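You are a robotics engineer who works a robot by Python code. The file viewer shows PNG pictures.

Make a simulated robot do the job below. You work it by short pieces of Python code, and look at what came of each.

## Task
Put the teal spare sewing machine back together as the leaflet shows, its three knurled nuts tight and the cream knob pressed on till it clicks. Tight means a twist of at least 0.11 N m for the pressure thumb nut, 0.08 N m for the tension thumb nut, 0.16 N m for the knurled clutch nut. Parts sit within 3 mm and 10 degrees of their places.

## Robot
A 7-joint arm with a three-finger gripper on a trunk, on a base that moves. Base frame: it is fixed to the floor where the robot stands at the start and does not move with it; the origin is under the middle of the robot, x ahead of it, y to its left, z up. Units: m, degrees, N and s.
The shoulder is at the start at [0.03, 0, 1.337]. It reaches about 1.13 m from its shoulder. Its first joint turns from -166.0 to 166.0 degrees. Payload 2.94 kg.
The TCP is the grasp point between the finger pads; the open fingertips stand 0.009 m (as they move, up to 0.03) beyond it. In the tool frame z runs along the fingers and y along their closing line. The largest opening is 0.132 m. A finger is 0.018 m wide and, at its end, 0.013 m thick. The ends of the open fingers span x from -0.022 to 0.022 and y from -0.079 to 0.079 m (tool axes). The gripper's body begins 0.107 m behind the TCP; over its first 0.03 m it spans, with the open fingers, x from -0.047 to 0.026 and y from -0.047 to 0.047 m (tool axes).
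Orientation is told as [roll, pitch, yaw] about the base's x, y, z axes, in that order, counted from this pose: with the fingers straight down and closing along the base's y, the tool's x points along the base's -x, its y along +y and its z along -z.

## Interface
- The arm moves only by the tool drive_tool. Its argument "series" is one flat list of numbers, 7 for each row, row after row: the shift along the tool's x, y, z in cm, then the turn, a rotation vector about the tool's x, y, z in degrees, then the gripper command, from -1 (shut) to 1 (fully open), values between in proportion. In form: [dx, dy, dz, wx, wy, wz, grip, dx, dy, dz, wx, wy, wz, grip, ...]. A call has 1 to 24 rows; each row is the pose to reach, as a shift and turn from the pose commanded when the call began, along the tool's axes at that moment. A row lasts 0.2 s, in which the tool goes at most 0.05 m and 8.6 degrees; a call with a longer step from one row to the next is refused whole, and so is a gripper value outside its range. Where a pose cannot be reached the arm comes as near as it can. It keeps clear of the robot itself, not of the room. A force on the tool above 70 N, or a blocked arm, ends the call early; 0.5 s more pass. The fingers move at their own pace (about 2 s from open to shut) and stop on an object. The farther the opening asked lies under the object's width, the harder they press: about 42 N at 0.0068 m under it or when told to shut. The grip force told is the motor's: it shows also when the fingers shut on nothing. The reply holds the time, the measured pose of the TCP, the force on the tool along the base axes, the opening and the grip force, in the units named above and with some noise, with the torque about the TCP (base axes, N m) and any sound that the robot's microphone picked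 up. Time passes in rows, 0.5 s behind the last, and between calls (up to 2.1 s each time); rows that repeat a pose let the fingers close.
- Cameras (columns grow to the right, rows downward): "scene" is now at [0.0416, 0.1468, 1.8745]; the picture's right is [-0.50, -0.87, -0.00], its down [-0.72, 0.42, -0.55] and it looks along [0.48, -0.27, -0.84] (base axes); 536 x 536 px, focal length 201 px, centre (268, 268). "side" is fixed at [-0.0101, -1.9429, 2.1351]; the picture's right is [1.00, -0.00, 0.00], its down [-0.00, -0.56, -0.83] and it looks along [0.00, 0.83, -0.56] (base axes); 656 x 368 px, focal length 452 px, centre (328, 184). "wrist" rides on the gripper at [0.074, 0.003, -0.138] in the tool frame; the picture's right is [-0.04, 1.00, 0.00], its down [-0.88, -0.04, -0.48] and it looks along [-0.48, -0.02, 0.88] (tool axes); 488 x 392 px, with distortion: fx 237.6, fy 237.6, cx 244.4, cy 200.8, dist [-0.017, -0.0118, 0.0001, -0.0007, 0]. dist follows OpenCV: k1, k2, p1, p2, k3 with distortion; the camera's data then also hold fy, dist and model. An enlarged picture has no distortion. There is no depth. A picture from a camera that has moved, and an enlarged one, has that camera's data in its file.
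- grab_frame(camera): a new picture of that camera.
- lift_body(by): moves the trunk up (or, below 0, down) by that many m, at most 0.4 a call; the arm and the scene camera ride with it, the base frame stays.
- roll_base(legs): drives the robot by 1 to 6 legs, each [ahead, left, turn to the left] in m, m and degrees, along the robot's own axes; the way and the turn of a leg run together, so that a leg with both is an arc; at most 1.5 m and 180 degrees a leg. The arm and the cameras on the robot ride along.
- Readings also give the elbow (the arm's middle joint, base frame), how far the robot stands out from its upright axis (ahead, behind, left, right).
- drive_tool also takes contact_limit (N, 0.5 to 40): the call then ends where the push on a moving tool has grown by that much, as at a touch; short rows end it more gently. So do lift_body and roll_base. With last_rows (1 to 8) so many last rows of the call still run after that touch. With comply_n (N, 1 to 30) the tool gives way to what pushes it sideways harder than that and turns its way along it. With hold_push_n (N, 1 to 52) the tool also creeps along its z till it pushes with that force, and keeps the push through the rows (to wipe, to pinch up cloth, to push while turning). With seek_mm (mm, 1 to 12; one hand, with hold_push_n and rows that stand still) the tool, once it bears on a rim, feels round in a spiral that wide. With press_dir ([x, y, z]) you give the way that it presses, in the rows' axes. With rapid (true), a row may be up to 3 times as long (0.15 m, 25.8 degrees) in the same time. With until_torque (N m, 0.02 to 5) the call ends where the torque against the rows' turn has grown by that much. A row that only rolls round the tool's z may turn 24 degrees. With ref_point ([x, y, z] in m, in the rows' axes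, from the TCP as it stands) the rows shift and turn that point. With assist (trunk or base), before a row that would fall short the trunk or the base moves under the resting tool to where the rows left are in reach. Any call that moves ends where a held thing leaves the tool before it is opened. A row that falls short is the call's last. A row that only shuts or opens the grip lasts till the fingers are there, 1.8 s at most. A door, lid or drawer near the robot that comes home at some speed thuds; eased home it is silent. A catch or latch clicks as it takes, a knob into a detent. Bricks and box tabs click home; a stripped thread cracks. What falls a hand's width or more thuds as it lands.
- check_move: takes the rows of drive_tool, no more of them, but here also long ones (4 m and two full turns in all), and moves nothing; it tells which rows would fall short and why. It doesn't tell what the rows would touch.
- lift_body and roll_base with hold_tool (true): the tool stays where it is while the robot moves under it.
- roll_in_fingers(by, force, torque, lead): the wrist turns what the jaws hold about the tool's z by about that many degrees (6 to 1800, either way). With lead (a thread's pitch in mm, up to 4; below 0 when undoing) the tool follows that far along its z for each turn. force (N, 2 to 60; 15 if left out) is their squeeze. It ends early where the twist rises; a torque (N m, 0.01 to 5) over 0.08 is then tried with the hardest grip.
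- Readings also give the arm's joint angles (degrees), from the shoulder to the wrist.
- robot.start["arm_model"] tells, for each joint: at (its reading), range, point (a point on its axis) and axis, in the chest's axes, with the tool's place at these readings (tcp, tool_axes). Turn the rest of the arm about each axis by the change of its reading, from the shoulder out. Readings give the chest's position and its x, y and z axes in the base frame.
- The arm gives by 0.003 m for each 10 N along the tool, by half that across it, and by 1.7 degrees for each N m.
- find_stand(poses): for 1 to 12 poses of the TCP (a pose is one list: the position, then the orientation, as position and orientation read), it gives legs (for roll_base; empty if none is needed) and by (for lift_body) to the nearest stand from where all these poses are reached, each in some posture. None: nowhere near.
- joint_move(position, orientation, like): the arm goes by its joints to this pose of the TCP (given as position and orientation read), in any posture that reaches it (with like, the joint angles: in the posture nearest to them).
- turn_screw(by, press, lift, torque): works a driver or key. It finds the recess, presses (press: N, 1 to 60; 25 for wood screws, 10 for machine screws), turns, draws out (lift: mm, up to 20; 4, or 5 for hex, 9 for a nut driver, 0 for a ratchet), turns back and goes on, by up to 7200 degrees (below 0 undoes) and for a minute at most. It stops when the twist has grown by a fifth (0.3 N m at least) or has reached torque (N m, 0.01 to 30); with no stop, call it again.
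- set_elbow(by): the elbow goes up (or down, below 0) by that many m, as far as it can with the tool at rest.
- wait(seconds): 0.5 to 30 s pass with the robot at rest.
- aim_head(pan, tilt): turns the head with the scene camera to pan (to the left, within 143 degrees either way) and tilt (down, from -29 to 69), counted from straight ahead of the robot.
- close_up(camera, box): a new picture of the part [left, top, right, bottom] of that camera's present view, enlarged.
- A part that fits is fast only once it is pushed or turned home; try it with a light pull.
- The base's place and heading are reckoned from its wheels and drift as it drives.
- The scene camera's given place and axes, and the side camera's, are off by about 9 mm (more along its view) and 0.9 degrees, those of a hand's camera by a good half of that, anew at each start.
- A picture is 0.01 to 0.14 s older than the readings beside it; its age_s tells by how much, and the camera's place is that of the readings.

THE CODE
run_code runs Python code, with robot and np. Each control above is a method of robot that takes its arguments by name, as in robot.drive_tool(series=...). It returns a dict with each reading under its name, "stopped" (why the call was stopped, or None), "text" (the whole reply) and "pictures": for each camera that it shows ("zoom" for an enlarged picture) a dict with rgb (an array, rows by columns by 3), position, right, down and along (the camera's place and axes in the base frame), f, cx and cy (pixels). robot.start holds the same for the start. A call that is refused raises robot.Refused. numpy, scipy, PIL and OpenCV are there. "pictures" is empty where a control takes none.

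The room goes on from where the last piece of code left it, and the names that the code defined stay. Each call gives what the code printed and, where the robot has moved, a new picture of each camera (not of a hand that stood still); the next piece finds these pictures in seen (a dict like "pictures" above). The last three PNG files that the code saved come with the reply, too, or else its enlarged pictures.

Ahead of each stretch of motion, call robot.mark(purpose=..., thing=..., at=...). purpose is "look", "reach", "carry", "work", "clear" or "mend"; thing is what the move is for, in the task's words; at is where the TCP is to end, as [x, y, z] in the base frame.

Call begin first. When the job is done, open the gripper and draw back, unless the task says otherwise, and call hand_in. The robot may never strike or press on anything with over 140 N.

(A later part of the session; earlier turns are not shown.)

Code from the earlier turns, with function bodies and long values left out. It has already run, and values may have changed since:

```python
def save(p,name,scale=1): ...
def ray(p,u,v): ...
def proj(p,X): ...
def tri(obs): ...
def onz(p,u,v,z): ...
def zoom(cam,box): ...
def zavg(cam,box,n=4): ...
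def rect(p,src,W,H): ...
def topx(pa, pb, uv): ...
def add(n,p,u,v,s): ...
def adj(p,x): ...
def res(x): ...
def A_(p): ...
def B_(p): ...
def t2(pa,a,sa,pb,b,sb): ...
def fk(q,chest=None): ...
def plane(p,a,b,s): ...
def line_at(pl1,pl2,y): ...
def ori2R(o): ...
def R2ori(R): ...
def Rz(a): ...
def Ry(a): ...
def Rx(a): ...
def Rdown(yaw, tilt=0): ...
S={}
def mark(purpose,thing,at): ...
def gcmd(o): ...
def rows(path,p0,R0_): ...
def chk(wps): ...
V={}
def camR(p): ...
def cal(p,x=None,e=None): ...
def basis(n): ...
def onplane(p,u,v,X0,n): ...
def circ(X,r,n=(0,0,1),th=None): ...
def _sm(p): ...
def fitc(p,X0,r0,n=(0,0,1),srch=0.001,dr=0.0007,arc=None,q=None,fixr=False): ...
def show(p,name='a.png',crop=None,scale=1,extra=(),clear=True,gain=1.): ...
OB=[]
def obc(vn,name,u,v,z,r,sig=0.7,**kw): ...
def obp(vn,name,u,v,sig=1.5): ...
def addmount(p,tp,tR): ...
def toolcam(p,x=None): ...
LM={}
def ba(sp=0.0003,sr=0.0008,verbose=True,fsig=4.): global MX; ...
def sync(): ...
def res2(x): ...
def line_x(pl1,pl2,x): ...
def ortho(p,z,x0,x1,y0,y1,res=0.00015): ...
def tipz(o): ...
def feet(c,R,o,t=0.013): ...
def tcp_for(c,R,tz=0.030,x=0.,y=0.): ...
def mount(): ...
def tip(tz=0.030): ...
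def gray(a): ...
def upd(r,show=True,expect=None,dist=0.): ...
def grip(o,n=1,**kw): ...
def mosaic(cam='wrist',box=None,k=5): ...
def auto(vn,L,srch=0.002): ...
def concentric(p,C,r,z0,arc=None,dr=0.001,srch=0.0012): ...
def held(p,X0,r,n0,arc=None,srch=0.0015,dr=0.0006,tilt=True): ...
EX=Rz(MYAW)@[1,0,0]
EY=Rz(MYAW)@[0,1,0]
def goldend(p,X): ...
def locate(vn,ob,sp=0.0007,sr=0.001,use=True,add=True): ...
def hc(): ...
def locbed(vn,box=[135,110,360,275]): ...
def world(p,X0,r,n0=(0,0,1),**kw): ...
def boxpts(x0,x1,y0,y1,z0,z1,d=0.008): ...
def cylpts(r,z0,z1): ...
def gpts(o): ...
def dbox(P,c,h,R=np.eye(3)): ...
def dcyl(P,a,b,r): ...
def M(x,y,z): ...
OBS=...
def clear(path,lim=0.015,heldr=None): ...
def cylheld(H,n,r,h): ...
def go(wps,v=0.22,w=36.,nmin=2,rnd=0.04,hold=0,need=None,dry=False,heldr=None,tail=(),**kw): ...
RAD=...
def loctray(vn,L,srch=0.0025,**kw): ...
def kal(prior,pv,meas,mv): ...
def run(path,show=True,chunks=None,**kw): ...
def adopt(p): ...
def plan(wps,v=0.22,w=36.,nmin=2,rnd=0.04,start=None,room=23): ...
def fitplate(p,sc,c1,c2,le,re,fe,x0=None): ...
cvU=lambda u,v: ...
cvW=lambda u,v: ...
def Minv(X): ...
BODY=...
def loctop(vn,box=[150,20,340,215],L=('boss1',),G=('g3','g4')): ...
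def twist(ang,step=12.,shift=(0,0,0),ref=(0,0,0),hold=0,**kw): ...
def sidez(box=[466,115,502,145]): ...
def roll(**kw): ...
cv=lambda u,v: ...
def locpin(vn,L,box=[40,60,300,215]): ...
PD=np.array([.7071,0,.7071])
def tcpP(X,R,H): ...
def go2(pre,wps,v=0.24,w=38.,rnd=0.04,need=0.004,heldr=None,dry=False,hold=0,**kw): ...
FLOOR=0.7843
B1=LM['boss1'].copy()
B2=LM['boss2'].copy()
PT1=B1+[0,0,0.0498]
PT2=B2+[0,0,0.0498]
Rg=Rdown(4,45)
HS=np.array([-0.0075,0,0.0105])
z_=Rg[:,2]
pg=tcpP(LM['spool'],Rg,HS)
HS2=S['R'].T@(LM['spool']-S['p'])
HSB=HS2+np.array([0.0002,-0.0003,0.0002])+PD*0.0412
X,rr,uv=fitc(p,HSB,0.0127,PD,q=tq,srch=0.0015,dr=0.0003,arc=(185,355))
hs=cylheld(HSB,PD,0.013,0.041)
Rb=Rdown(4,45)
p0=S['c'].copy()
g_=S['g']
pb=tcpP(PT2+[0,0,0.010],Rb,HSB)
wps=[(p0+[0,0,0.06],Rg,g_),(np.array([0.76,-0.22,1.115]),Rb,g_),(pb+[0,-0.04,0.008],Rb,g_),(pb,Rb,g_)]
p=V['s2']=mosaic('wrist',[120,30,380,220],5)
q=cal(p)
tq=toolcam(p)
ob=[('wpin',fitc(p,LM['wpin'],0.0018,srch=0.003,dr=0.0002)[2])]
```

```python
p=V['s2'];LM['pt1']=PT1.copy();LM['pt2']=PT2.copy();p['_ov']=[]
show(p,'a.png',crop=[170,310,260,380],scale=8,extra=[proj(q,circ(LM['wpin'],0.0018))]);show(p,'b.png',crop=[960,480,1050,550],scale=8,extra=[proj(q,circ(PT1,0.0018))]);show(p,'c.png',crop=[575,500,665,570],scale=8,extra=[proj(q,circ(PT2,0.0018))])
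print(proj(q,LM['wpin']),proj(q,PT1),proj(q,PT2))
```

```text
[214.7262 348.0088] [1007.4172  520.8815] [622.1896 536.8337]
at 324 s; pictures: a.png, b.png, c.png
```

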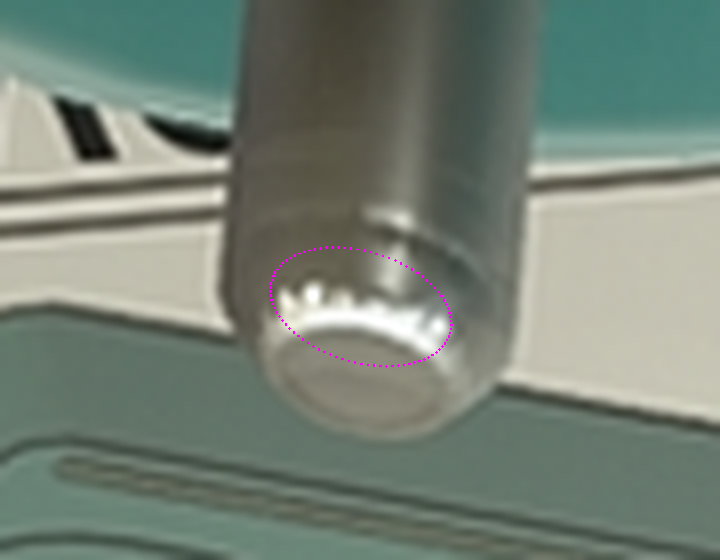

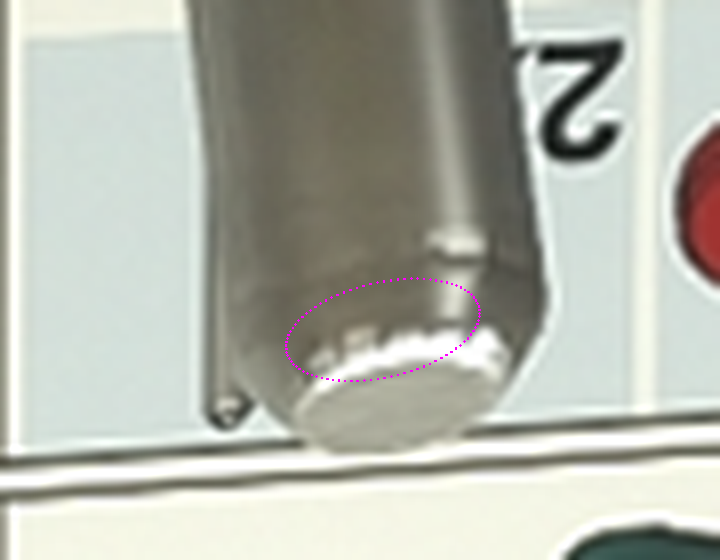

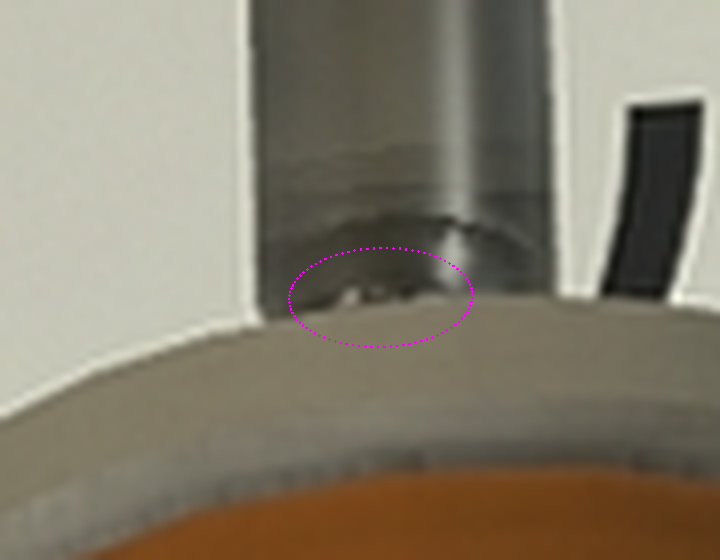

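```python
locate('s2',[('wpin',(215.8,356.0)),('pt1',(1009.5,529.0)),('pt2',(625.0,545.3))],add=False)
HSB=np.array([0.0226,-0.0003,0.0392])
print('foot-pin',(S['p']+S['R']@HSB-PT2)*1000, S['R']@PD)
R_=Rdown(4,45)
wps=[(tcpP(PT2+[0,0,0.003],R_,HSB),R_),(tcpP(B2-[0,0,0.001],R_,HSB),R_)]
r_=go(wps,v=0.025,rnd=0.002,contact_limit=4)
print('foot-boss',(S['p']+S['R']@HSB-B2)*1000)
p=V['s2b']=mosaic('wrist',[150,80,350,230],6);q=cal(p)
show(p,'a.png')
```

```text
loc s2 [-0.23 -0.31 -1.35] [ 0.03  0.   -0.  ] {'wpin': 0.3, 'pt1': 0.2, 'pt2': 0.9}
foot-pin [-0.9788  1.6226  7.2591] [-0.0016 -0.0023 -1.    ]
t 327.7 p [0.7437, 0.0081, 1.0663] o [-0.3, -44.9, 3.9] F [0.2, -0.3, 1.0] T [0.02, 0.01, 0.01] open 0.0258 gf 19.8 stop stopped in row 14: the force on the tool changed by as much as was asked; the commanded pose now lies on the row's line, as far along as the tool got ["stopped in row 14: the force on the tool changed by as much as was asked; the commanded pose now lies on the row's line, as far along as the tool got"]
   meas err mm [0.4 1.3 6.2] q [-49.7 -15.7  41.3 110.  105.6 -31.6 -72.3] elbow [0.3447, -0.2524, 1.5255]
foot-boss [0.35   1.1221 5.1432]
at 328 s; pictures: scene, wrist, side, a.png
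```

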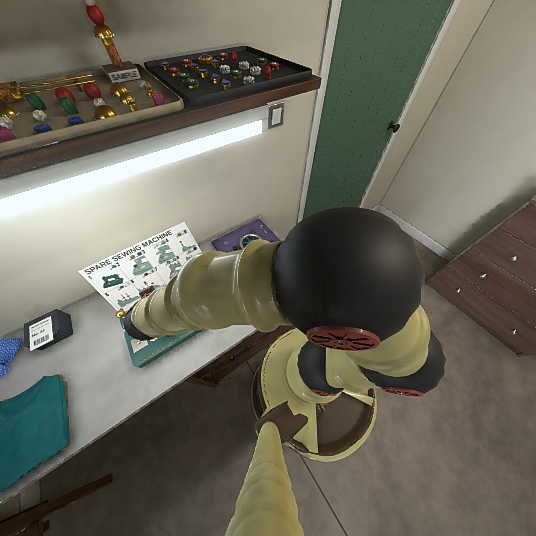

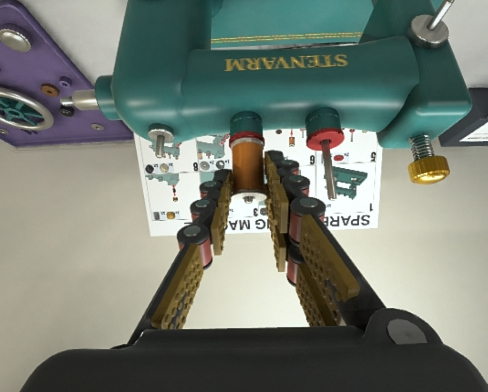

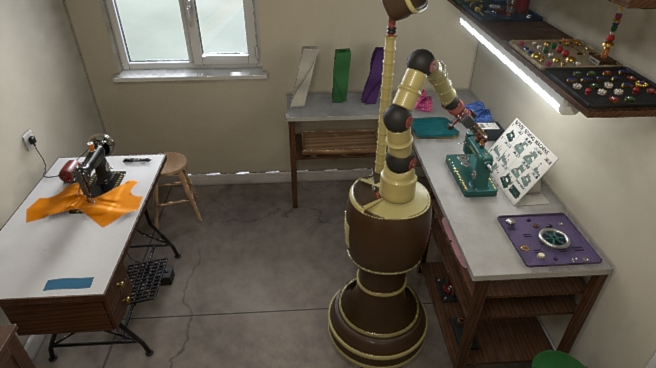

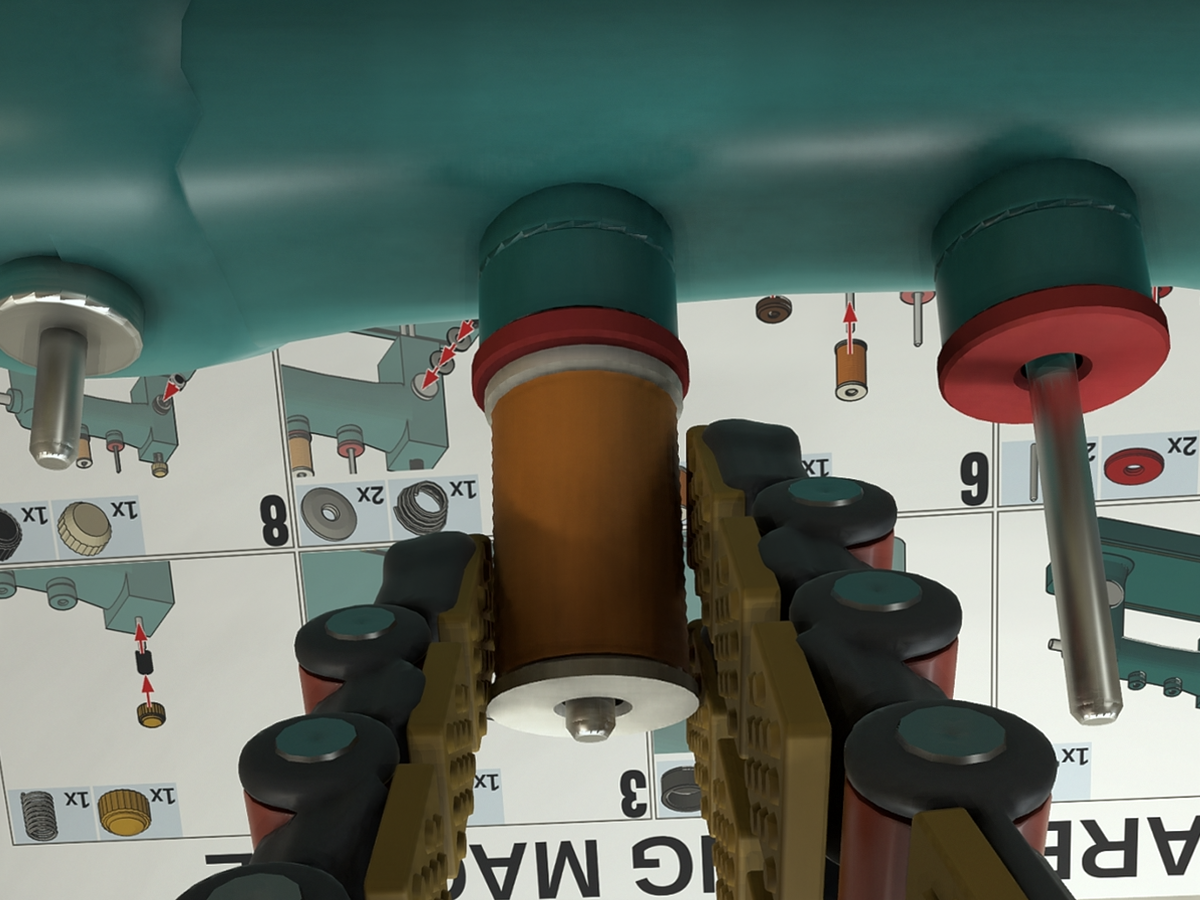

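```python
mark('clear','orange spool',S['p']-S['R'][:,2]*0.05)
c_=S['c']+[-0.0002,-0.0005,0];R_=S['R']
r_=run([(c_,R_,0.04),(c_,R_,0.04)])
pk=mosaic('wrist',[190,90,310,230],6);show(pk,'b.png')
OBS['mspool']=lambda P:dcyl(P,B2,B2+[0,0,0.045],0.013)
Rg=Rdown(4,1);p0=S['c'].copy();z_=S['R'][:,2]
X=LM['tyre'];pg=tcp_for([X[0],X[1],FLOOR+0.001],Rg,0.030,x=0.0)
wps=[(p0-z_*0.055,Rdown(4,45),0.04),(np.array([0.73,-0.20,1.07]),Rdown(4,25),0.04),(pg+[-0.03,0.0,0.085],Rdown(4,3),0.04),(pg+[0,0,0.018],Rg,0.04)]
chk(wps+[(pg,Rg)])
path=go(wps,v=0.245,dry=True,rnd=0.03)
print(robot.start['arm_model'])
```

```text
t 328.9 p [0.7442, 0.0053, 1.0652] o [-0.3, -44.7, 4.1] F [-0.2, -0.7, -0.1] T [0.01, 0.0, 0.0] open 0.0396 gf 0.1 stop None []
   meas err mm [ 1.  -0.7 -0.3] q [-49.6 -15.7  41.2 110.1 105.8 -31.6 -72.5] elbow [0.3473, -0.249, 1.5245]
would fall short: row 3, 4, 5 (row 3: joint 4, 5 at its end (1 is at the shoulder); short by 0.269 m and 21.0 degrees; another posture of the arm reaches the last pose; with assist the robot looks for a place from which the rows are in reach)
clearance {'wheel': (0.0092, 18), 'mpin1': (0.013, 0), 'felt2': (0.0143, 0), 'mspool': (0.0063, 1)} rows 19
{'at': [62.13, 9.26, 33.15, 99.29, 0.04, 38.18, -62.17], 'range': [[-164.0, 164.0], [-84.0, 118.0], [-26.0, 95.0], [2.0, 147.0], [-164.0, 164.0], [-115.0, 115.0], [-172.0, 172.0]], 'point': [[0.0273, 0.0028, -0.1769], [0.0269, 0.0032, 0.0011], [0.0432, -0.028, 0.2219], [0.1278, -0.1882, 0.3595], [0.1815, -0.2896, 0.282], [0.2633, -0.4438, 0.0622], [0.2636, -0.4441, -0.0078]], 'axis': [[0.0023, -0.0024, -1.0], [0.884, 0.4675, 0.0009], [0.884, 0.4675, 0.0009], [0.884, 0.4675, 0.0009], [0.2915, -0.5497, -0.7829], [0.8842, 0.467, 0.0013], [0.0035, -0.0039, -1.0]], 'slides': [False, False, False, False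, False, False, False], 'tcp': [0.2643, -0.4449, -0.2058], 'tool_axes': [[-1.0, -0.0001, -0.0035], [-0.0001, 1.0, -0.0039], [0.0035, -0.0039, -1.0]]}
at 329 s; pictures: scene, wrist, side, b.png
```

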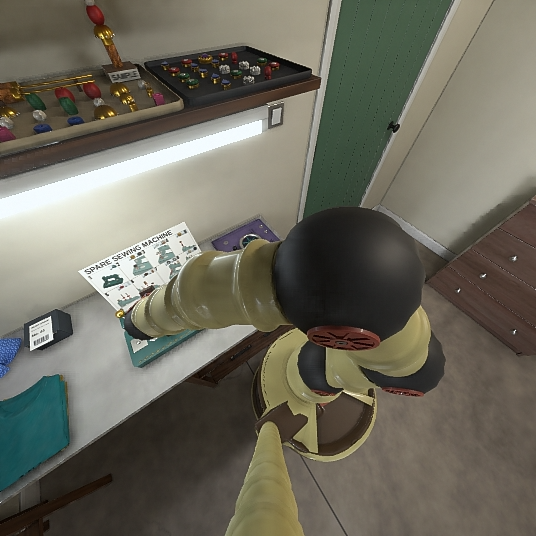

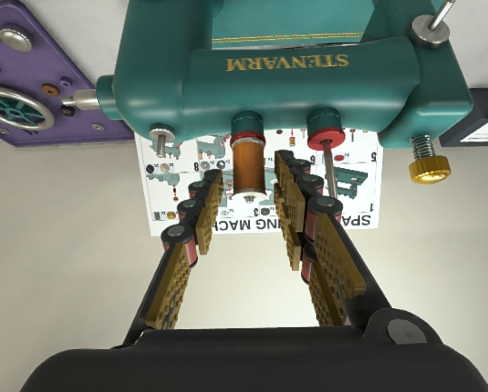

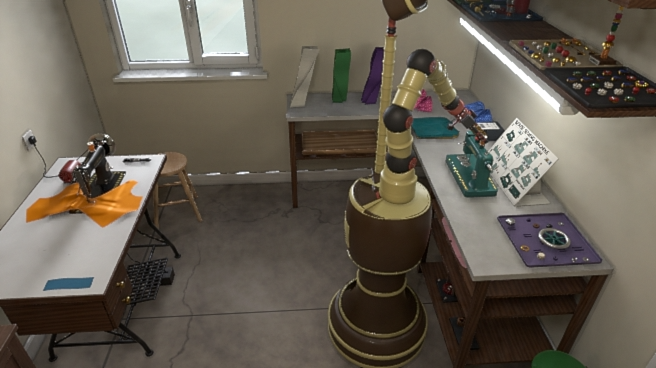

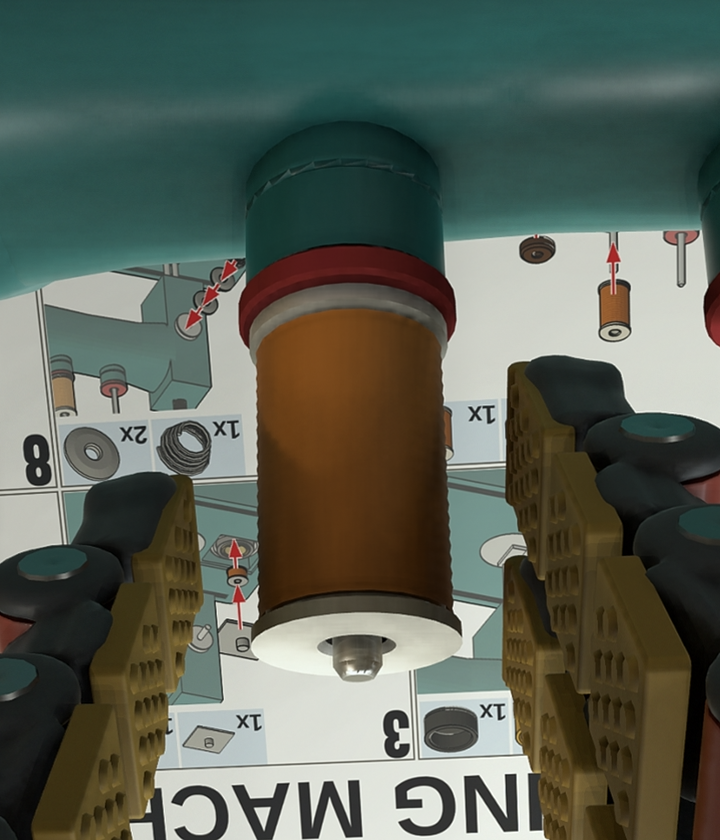

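```python
def ayaw(P): 
    ch=np.array(S['r']['chest position']);sh=ch+np.array(S['r']['chest axes']).T@[0.0269,0.0032,0.0011];return np.degrees(np.arctan2(P[1]-sh[1],P[0]-sh[0]))
def chkp(path):
    if len(path)>24: path=[path[int(i)] for i in np.linspace(0,len(path)-1,24)]
    t=robot.check_move(series=rows(path,S['c'],S['R']))['text'];print(t[:260]);return t.startswith('every')
Rg=Rdown(ayaw(X),1);pg=tcp_for([X[0],X[1],FLOOR+0.001],Rg,0.030,x=0.0)
res={}
for t2 in(45,52,60):
  for P2 in([0.73,-0.20,1.06],[0.76,-0.24,1.02]):
    P2=np.array(P2);P3=pg+[-0.03,0.003,0.085]
    wps=[(p0-z_*0.055,Rdown(4,45),0.04),(P2,Rdown(ayaw(P2),t2),0.04),(P3,Rdown(ayaw(P3),6),0.04),(pg+[0,0,0.018],Rg,0.04)]
    path=go(wps,v=0.245,dry=True,rnd=0.03);print(t2,P2);res[(t2,P2[0])]=(chkp(path),wps)
```

```text
clearance {'wheel': (0.0099, 18), 'mpin1': (0.013, 0), 'felt2': (0.0143, 0), 'mspool': (0.0063, 1)} rows 19
45 [ 0.73 -0.2   1.06]
every row is in reach
clearance {'wheel': (0.0099, 19), 'mpin1': (0.013, 0), 'felt2': (0.0143, 0), 'mspool': (0.0063, 1)} rows 20
45 [ 0.76 -0.24  1.02]
every row is in reach
clearance {'wheel': (0.0099, 19), 'mpin1': (0.013, 0), 'felt2': (0.0143, 0), 'mspool': (0.0063, 1)} rows 20
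52 [ 0.73 -0.2   1.06]
every row is in reach
clearance {'wheel': (0.0099, 20), 'mpin1': (0.013, 0), 'felt2': (0.0142, 0), 'mspool': (0.0063, 1)} rows 21
52 [ 0.76 -0.24  1.02]
every row is in reach
clearance {'wheel': (0.0099, 20), 'mpin1': (0.013, 0), 'felt2': (0.0143, 0), 'mspool': (0.0063, 1)} rows 21
60 [ 0.73 -0.2   1.06]
every row is in reach
clearance {'wheel': (0.0099, 21), 'mpin1': (0.013, 0), 'felt2': (0.0143, 0), 'mspool': (0.0063, 1)} rows 22
60 [ 0.76 -0.24  1.02]
would fall short: row 13, 14, 15, 16, 17, 18, 19, 20, 21, 22 (row 13: the arm can't take that pose from this posture; short by 0.006 m and 2.0 degrees; another posture of the arm reaches the last pose; with assist the robot looks for a place from which the row
at 329 s; pictures: scene, wrist, side
```

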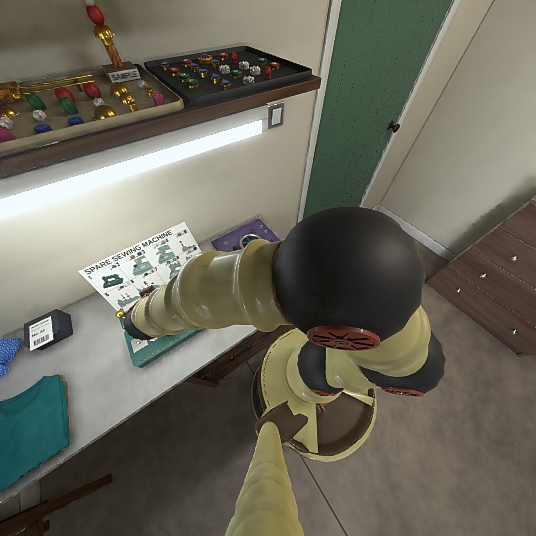

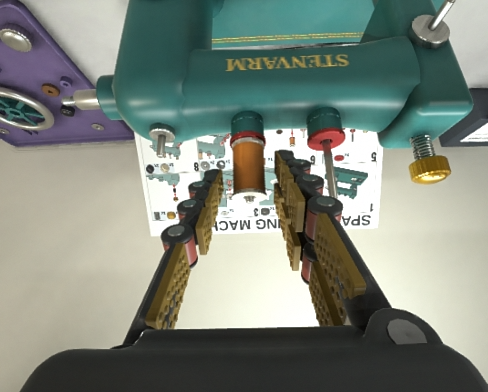

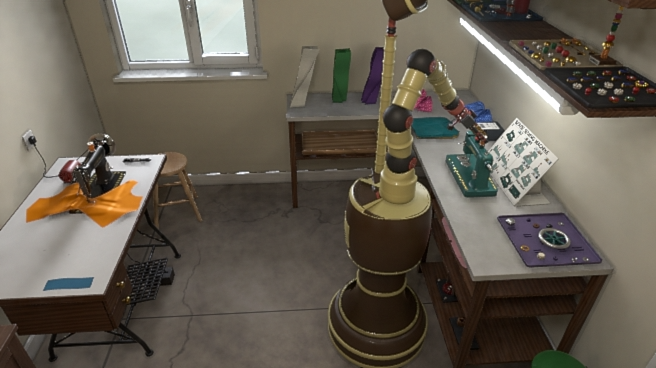

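```python
wps=res[(52,0.73)][1]
mark('reach','brown tyre',pg)
r_=go(wps,v=0.24,need=0.003,rnd=0.03)
p=V['ta']=mosaic('wrist',[100,40,380,230],5);q=cal(p)
ob=[(n,fitc(p,LM[n],r0,srch=0.003,dr=0.0002)[2]) for n,r0 in(('tyre',0.00345),('hold1',0.0088))];locate('ta',ob,add=False)
show(p,'a.png',extra=[proj(cal(p),circ(LM['wheel'],0.00835))])
```

```text
clearance {'wheel': (0.0099, 19), 'mpin1': (0.013, 0), 'felt2': (0.0143, 0), 'mspool': (0.0063, 1)} rows 20
t 333.6 p [0.9543, -0.3428, 0.8336] o [0.2, -1.3, -3.2] F [0.1, 1.0, -0.3] T [-0.02, -0.01, 0.0] open 0.0396 gf 0.1 stop None []
   meas err mm [ 1.3 -1.  -0.1] q [ 3.1 38.9 15.4 85.7  0.4 38.5 -0.2] elbow [0.6441, -0.328, 1.3972]
loc ta [-0.28 -0.05 -0.54] [-0.  0.  0.] {'tyre': 0.2, 'hold1': 0.1}
at 334 s; pictures: scene, wrist, side, a.png
```

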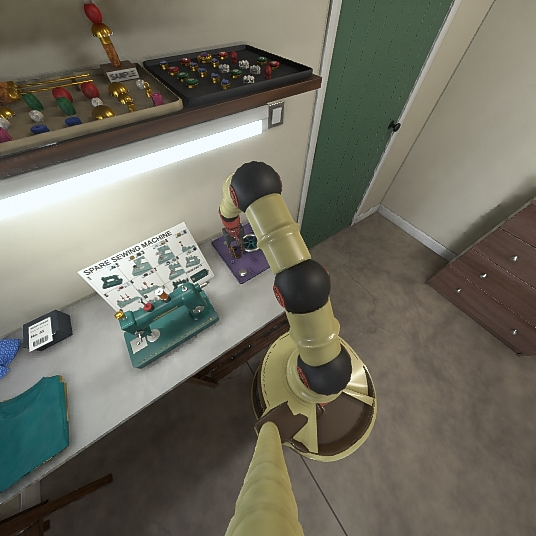

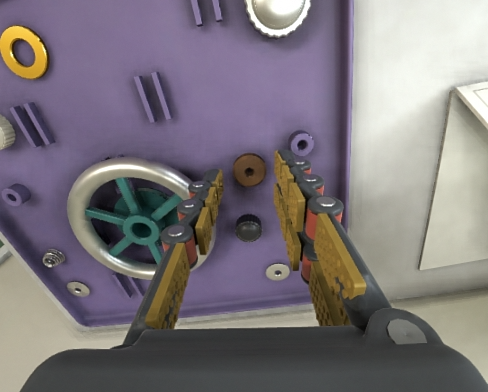

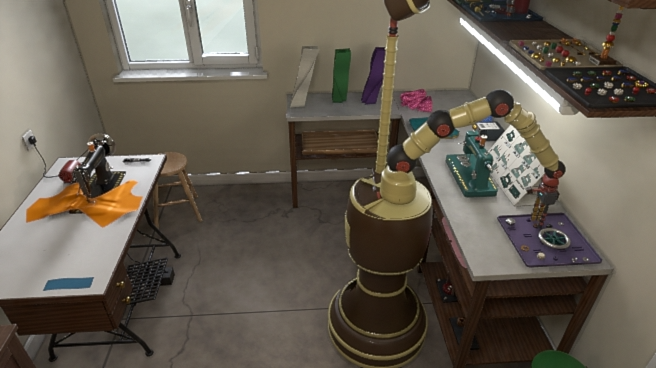

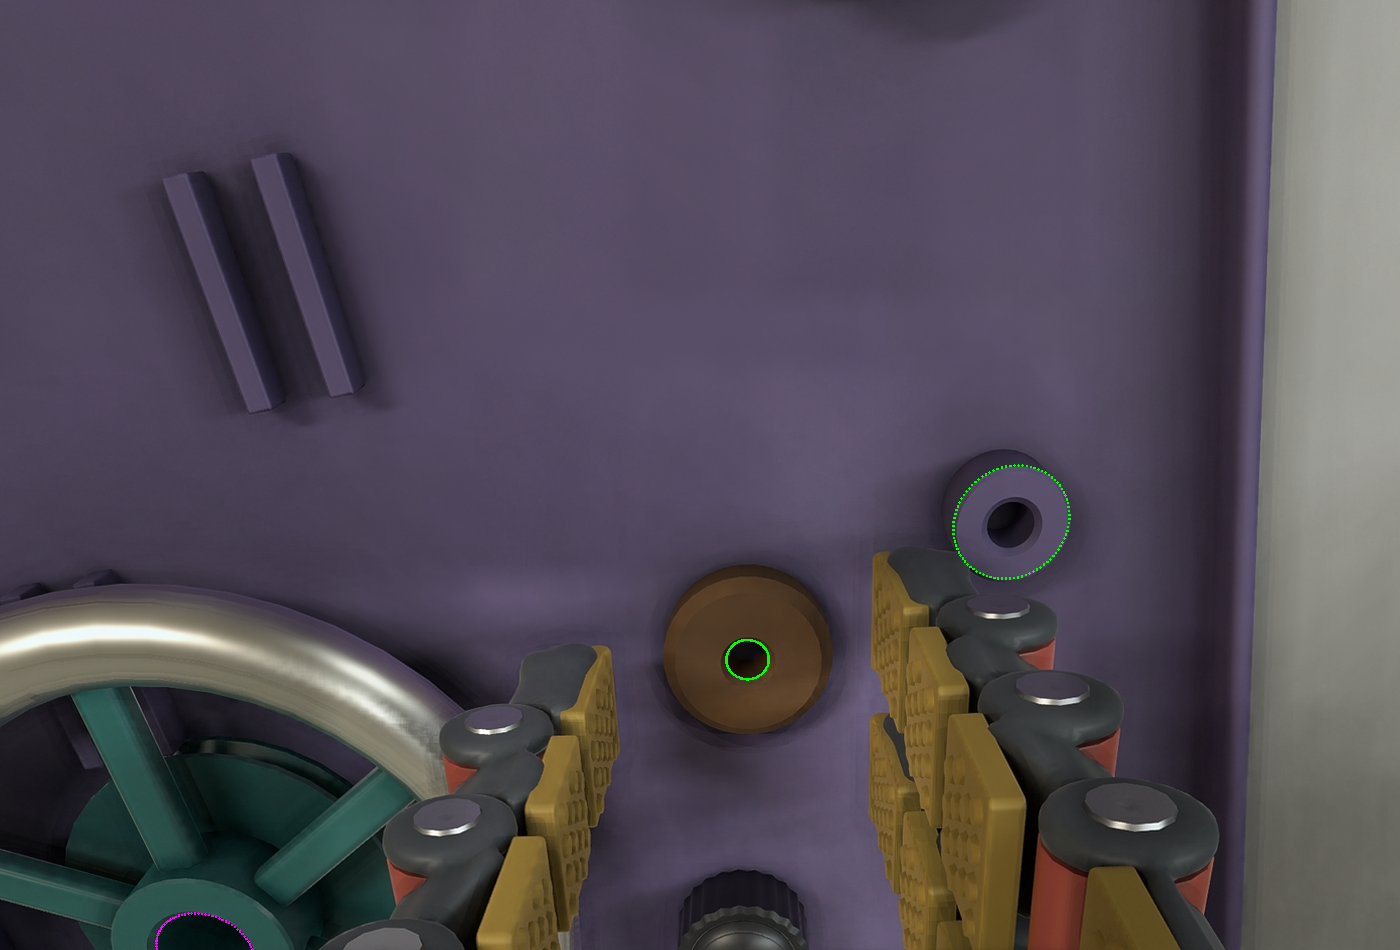

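```python
tq=toolcam(p);q=cal(p)
for nm,(u,v) in dict(cap1=(493,718),out1=(440,738),in1=(551,740),cap2=(447,817),out2=(383,840),tipout=(522,660),tipout2=(513,700)).items():
    print(nm,(onplane(tq,u,v,np.array([0.0115 if nm.startswith('cap') else 0.009,0,0]),np.array([1.,0,0]))*1000).round(1))
pw=V['tw']=mosaic('wrist',[50,130,230,300],6);q=cal(pw)
for z in(0.8025,0.8045):
    X_,rr,uv=fitc(pw,np.r_[LM['wheel'][:2],z],0.0635,srch=0.003,dr=0.003,arc=(110,300));print(z,X_,rr)
show(pw,'a.png')
```

```text
cap1 [ 11.5 -32.2  -2.3]
out1 [  9.  -39.4  -2.4]
in1 [  9.  -24.6  -4.2]
cap2 [ 11.5 -32.6 -28.4]
out2 [  9.  -40.  -28.6]
tipout [  9.  -32.9  24.1]
tipout2 [  9.  -31.8   9.2]
0.8025 [ 0.9945 -0.4412  0.8025] 0.0657290238095238
0.8045 [ 0.9943 -0.4428  0.8045] 0.06210795238095238
at 334 s; pictures: a.png
```

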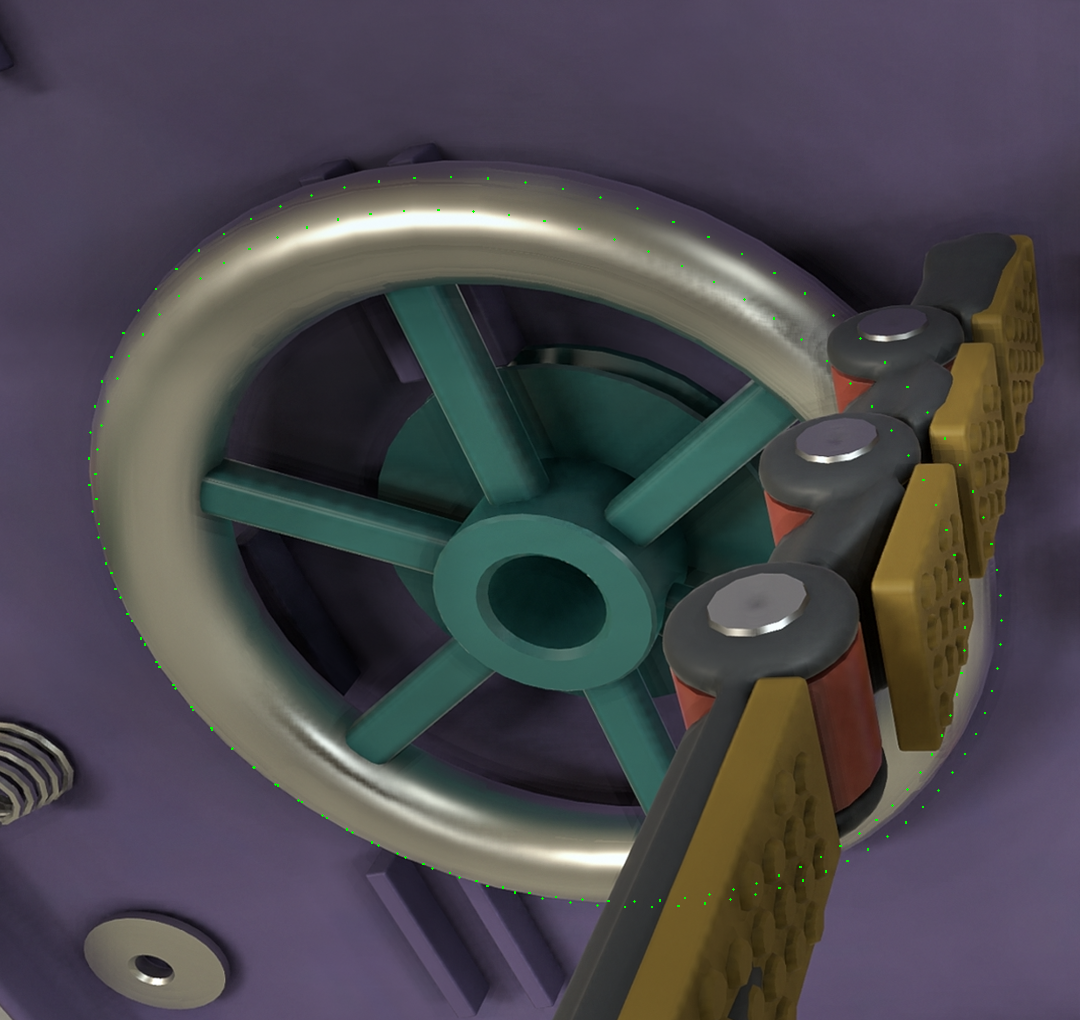

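```python
def gpts(o):
    tz=tipz(o);L=[BODY]
    for xa,xb,s in[(-.009,.009,-1),(.004,.022,1),(-.022,-.004,1)]:
        L.append(boxpts(xa,xb,s*o/2,s*(o/2+.013),tz-.026,tz,0.004));L.append(boxpts(xa-.0025,xb+.0025,s*o/2,s*(o/2+.021),tz-.085,tz-.026,0.006));L.append(boxpts(xa-.002,xb+.002,s*.02,s*max(.047,o/2+.024),-.107,tz-.085))
    return np.vstack(L)
OBS['hold1']=lambda P:dcyl(P,[.9334,-.3001,.78],[.9334,-.3001,.7945],.0093)
OBS['hold2']=lambda P:dcyl(P,[.9547,-.5541,.78],[.9547,-.5541,.7945],.0093)
OBS['tnut']=lambda P:dcyl(P,[1.0103,-.3472,.78],[1.0103,-.3472,.7995],.0125)
Rg=Rdown(5,1);X=LM['tyre'];pg=tcp_for([X[0],X[1],FLOOR+0.0018],Rg,0.030,x=0.0)
wps=[(pg+[0,0,0.011],Rg,0.034),(pg,Rg,0.034)]
r_=go(wps,v=0.02,w=20,rnd=0.003,need=0.002,contact_limit=3)
p=V['tb']=mosaic('wrist',[190,110,340,250],6)
ob=[(n,fitc(p,LM[n],r0,srch=0.002,dr=0.0002)[2]) for n,r0 in(('tyre',0.00345),)];locate('tb',ob,add=False)
Hh=S['R'].T@(LM['tyre']-S['p']);print('tyre in tool',Hh*1000)
if not r_['stopped']:
    r_=grip(0.0238,2)
    p=V['tc']=mosaic('wrist',[200,140,300,220],6)
    print(fitc(p,Hh,0.00345,[0,0,1.],q=toolcam(p),srch=0.002,dr=0.0001)[0]*1000)
show(p,'a.png',scale=1.5)
```

```text
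clearance {'bench': (0.0037, 6), 'wheel': (0.0038, 6), 'hold1': (0.0043, 6)} rows 7
t 335.3 p [0.9529, -0.3406, 0.8185] o [0.0, -0.9, 4.9] F [-0.3, 0.4, -0.2] T [-0.01, -0.03, 0.0] open 0.0334 gf 0.0 stop None []
   meas err mm [0.9 1.1 1.6] q [ 3.  40.2 15.9 84.9  0.4 37.7 -8.3] elbow [0.6517, -0.3261, 1.3868]
loc tb [ 0.24 -0.36  0.1 ] [-0. -0.  0.] {'tyre': 0.0}
tyre in tool [ 0.7915 -0.3342 24.6114]
t 337.3 p [0.9533, -0.3404, 0.8187] o [-0.1, -0.8, 4.9] F [-0.6, -2.1, 1.0] T [-0.01, -0.01, 0.0] open 0.0274 gf 15.2 stop None ['mean force: [0.11, -0.18, 0.4]']
[ 1.2616 -0.0574 24.6114]
at 337 s; pictures: scene, wrist, side, a.png
```

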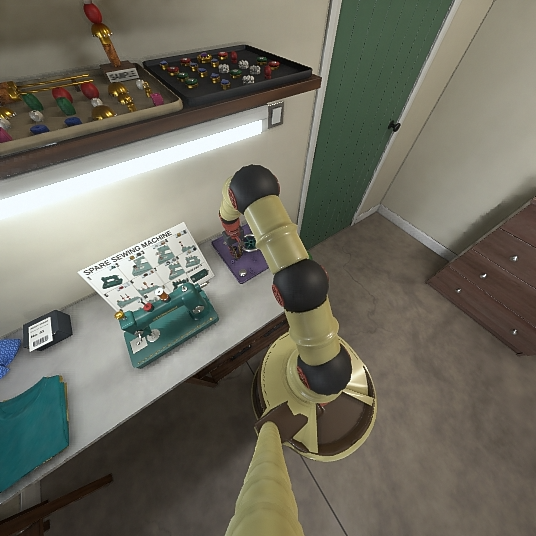

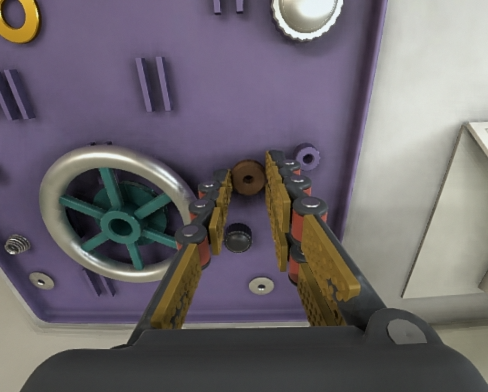

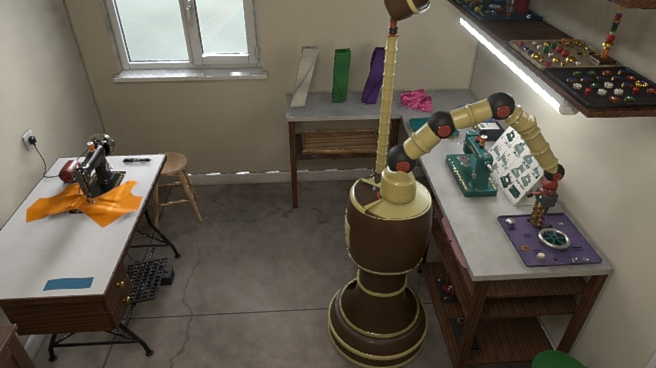

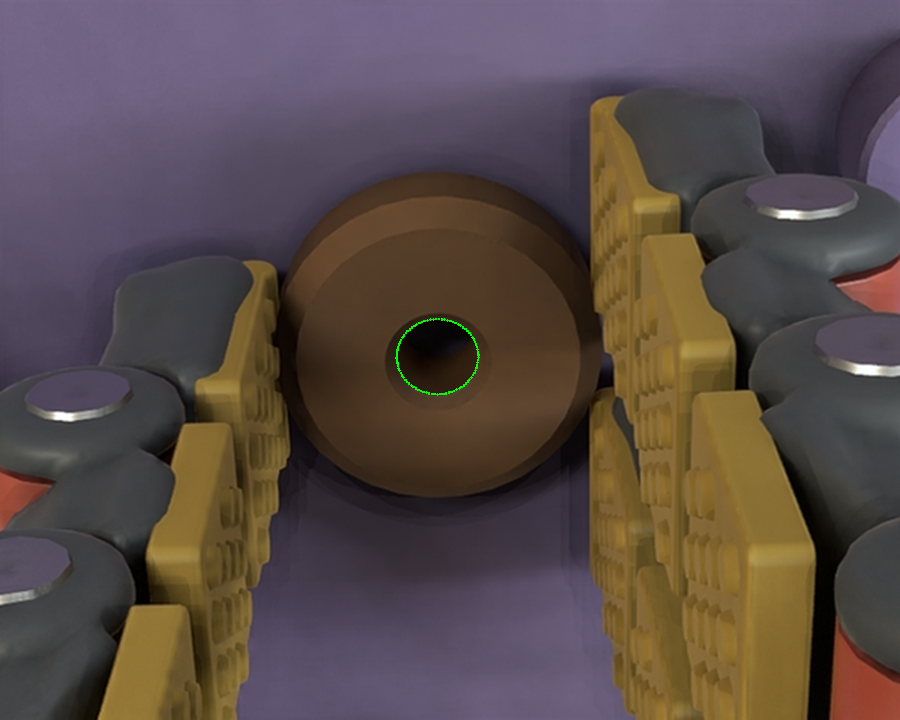

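```python
HY=np.array([0.0009,0,0.0326]);hy=cylheld(HY,[0,0,1.],0.014,0.009)
Rb=Rdown(5,1.5);p0=S['c'].copy();g_=S['g'];WP=LM['wpin'].copy()
pb=tcpP(WP+[0,0,0.010],Rb,HY)
wps=[(p0+[0,0,0.06],Rg,g_),(np.array([0.79,-0.24,1.04]),Rdown(5,4),g_),(pb+[0.0,-0.045,0.012],Rdown(5,3),g_),(pb,Rb,g_)]
mark('carry','brown tyre',pb-[0,0,0.028])
path=go(wps,v=0.245,dry=True,heldr=hy);assert chkp(path);assert clear(path[2:],lim=0.04,heldr=hy)>0.002
r_=go(wps,v=0.245)
p=V['w1']=mosaic('wrist',[130,40,420,220],5);q=cal(p)
show(p,'a.png',extra=[proj(q,circ(B,0.002)) for B in(PT1,PT2,WP,LM['kshaft'],LM['g1r'],LM['g2r'])]+[proj(q,circ(np.r_[WP[:2],1.009],0.0105))])
```

```text
clearance {'wpin': (0.0149, 14), 'bench': (0.0059, 0), 'wheel': (0.0086, 0), 'hold1': (0.0071, 0)} rows 17
every row is in reach
clearance {'arm': (0.0346, 14), 'pillar': (0.0292, 14), 'boss2': (0.0391, 14), 'wpin': (0.0149, 12), 'lamp': (0.0359, 10), 'bench': (0.0334, 0), 'wheel': (0.0195, 0), 'mpin2': (0.0299, 14), 'felt2': (0.034, 14), 'mspool': (0.0204, 14), 'hold1': (0.024, 0), 'tnut': (0.0384, 0)} rows 15
t 341.5 p [0.7601, -0.0602, 1.0705] o [-0.1, -1.4, 5.2] F [0.1, -0.3, 1.3] T [0.02, 0.02, 0.04] open 0.0274 gf 15.5 stop None []
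   meas err mm [ 1.3  0.6 -0.3] q [-28.6   7.9  12.5 104.1  -0.7  53.9  23.6] elbow [0.4271, -0.2375, 1.5429]
at 342 s; pictures: scene, wrist, side, a.png
```

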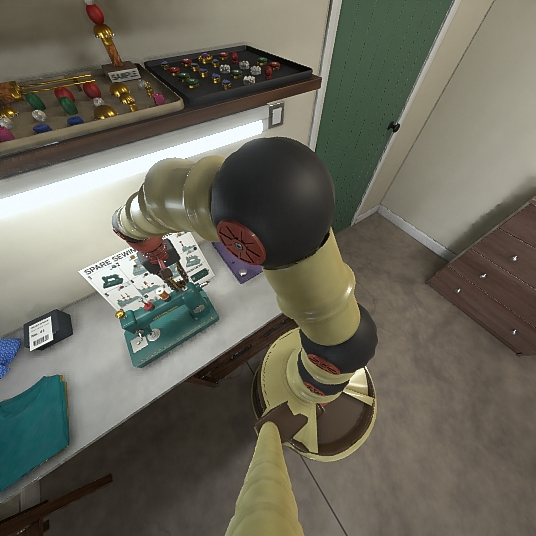

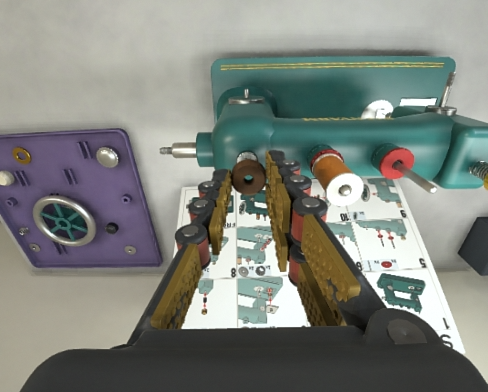

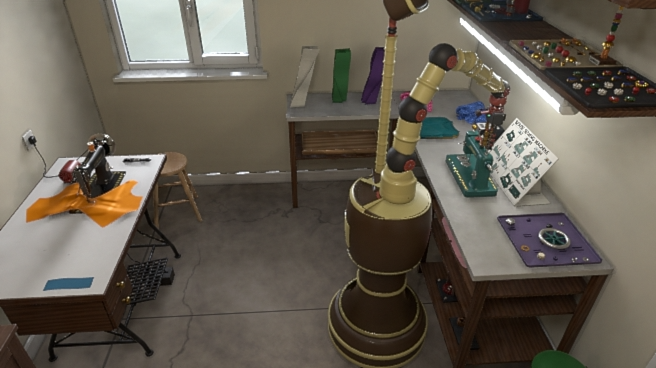

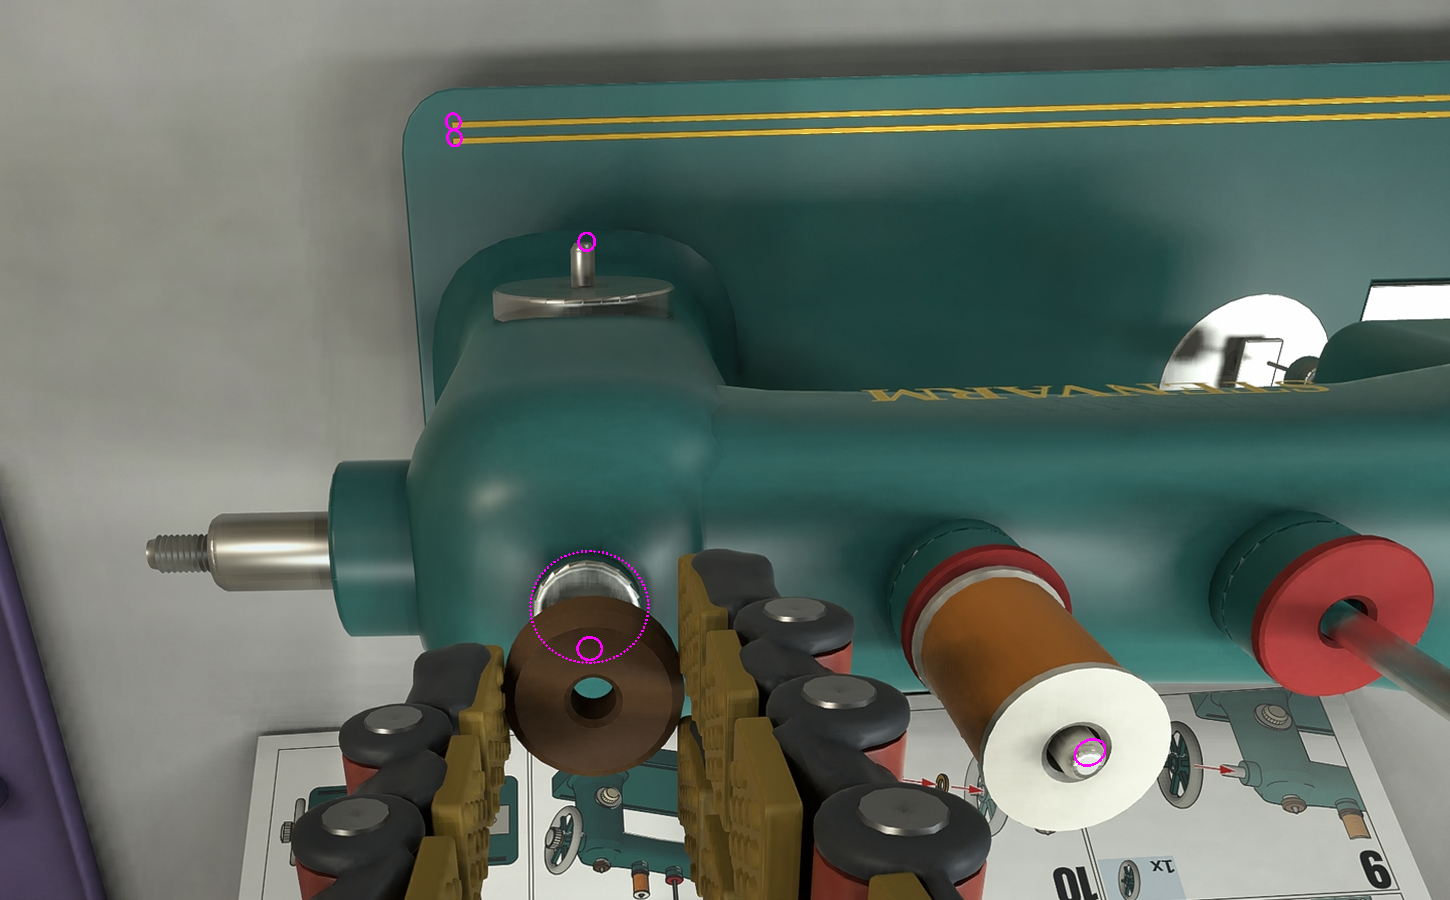

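```python
def goldr(p,X):
    global EY
    EY=-EY
    try:return goldend(p,X)
    finally:EY=-EY
for vn in('f1','f2'):
    for n in('g1r','g2r'):
        uv=goldr(V[vn],LM[n]);print(vn,n,uv,[o[2:4] for o in OB if o[0]==vn and o[1]==n])
        OB[:]=[o for o in OB if not(o[0]==vn and o[1]==n)];OB.append((vn,n,uv[0],uv[1],0.8))
p=V['w1']=mosaic('wrist',[140,45,465,215],6);q=cal(p)
for n in('g1r','g2r'):uv=goldr(p,LM[n]);obp('w1',n,*uv,0.8)
for n in('g1','g2'):uv=goldend(p,LM[n]);obp('w1',n,*uv,0.8)
for vn in('f2','w1'):
    pp=V[vn];X_,rr,uv=fitc(pp,B1+[0,0,0.003],0.0134,srch=0.0015,dr=0.0002);print(vn,X_,rr);OB.append((vn,'felt1',uv[0],uv[1],0.8))
show(p,'a.png',crop=[0,200,800,800],scale=2,clear=False);show(p,'b.png',crop=[1350,100,1950,950],scale=1.5,extra=[proj(q,LM['tstud']),proj(q,PT1)])
```

```text
f1 g1r [629.0298 112.862 ] [(629.9, 113)]
f1 g2r [633.9467 131.5073] [(635.3, 132.2)]
f2 g1r [457.6127 110.9891] [(458.5, 111.8)]
f2 g2r [460.8207 129.6892] [(461.8, 130.5)]
f2 [0.7506 0.0669 1.0195] 0.01366875
w1 [0.751  0.0669 1.0195] 0.01355015625
at 342 s; pictures: a.png, b.png
```

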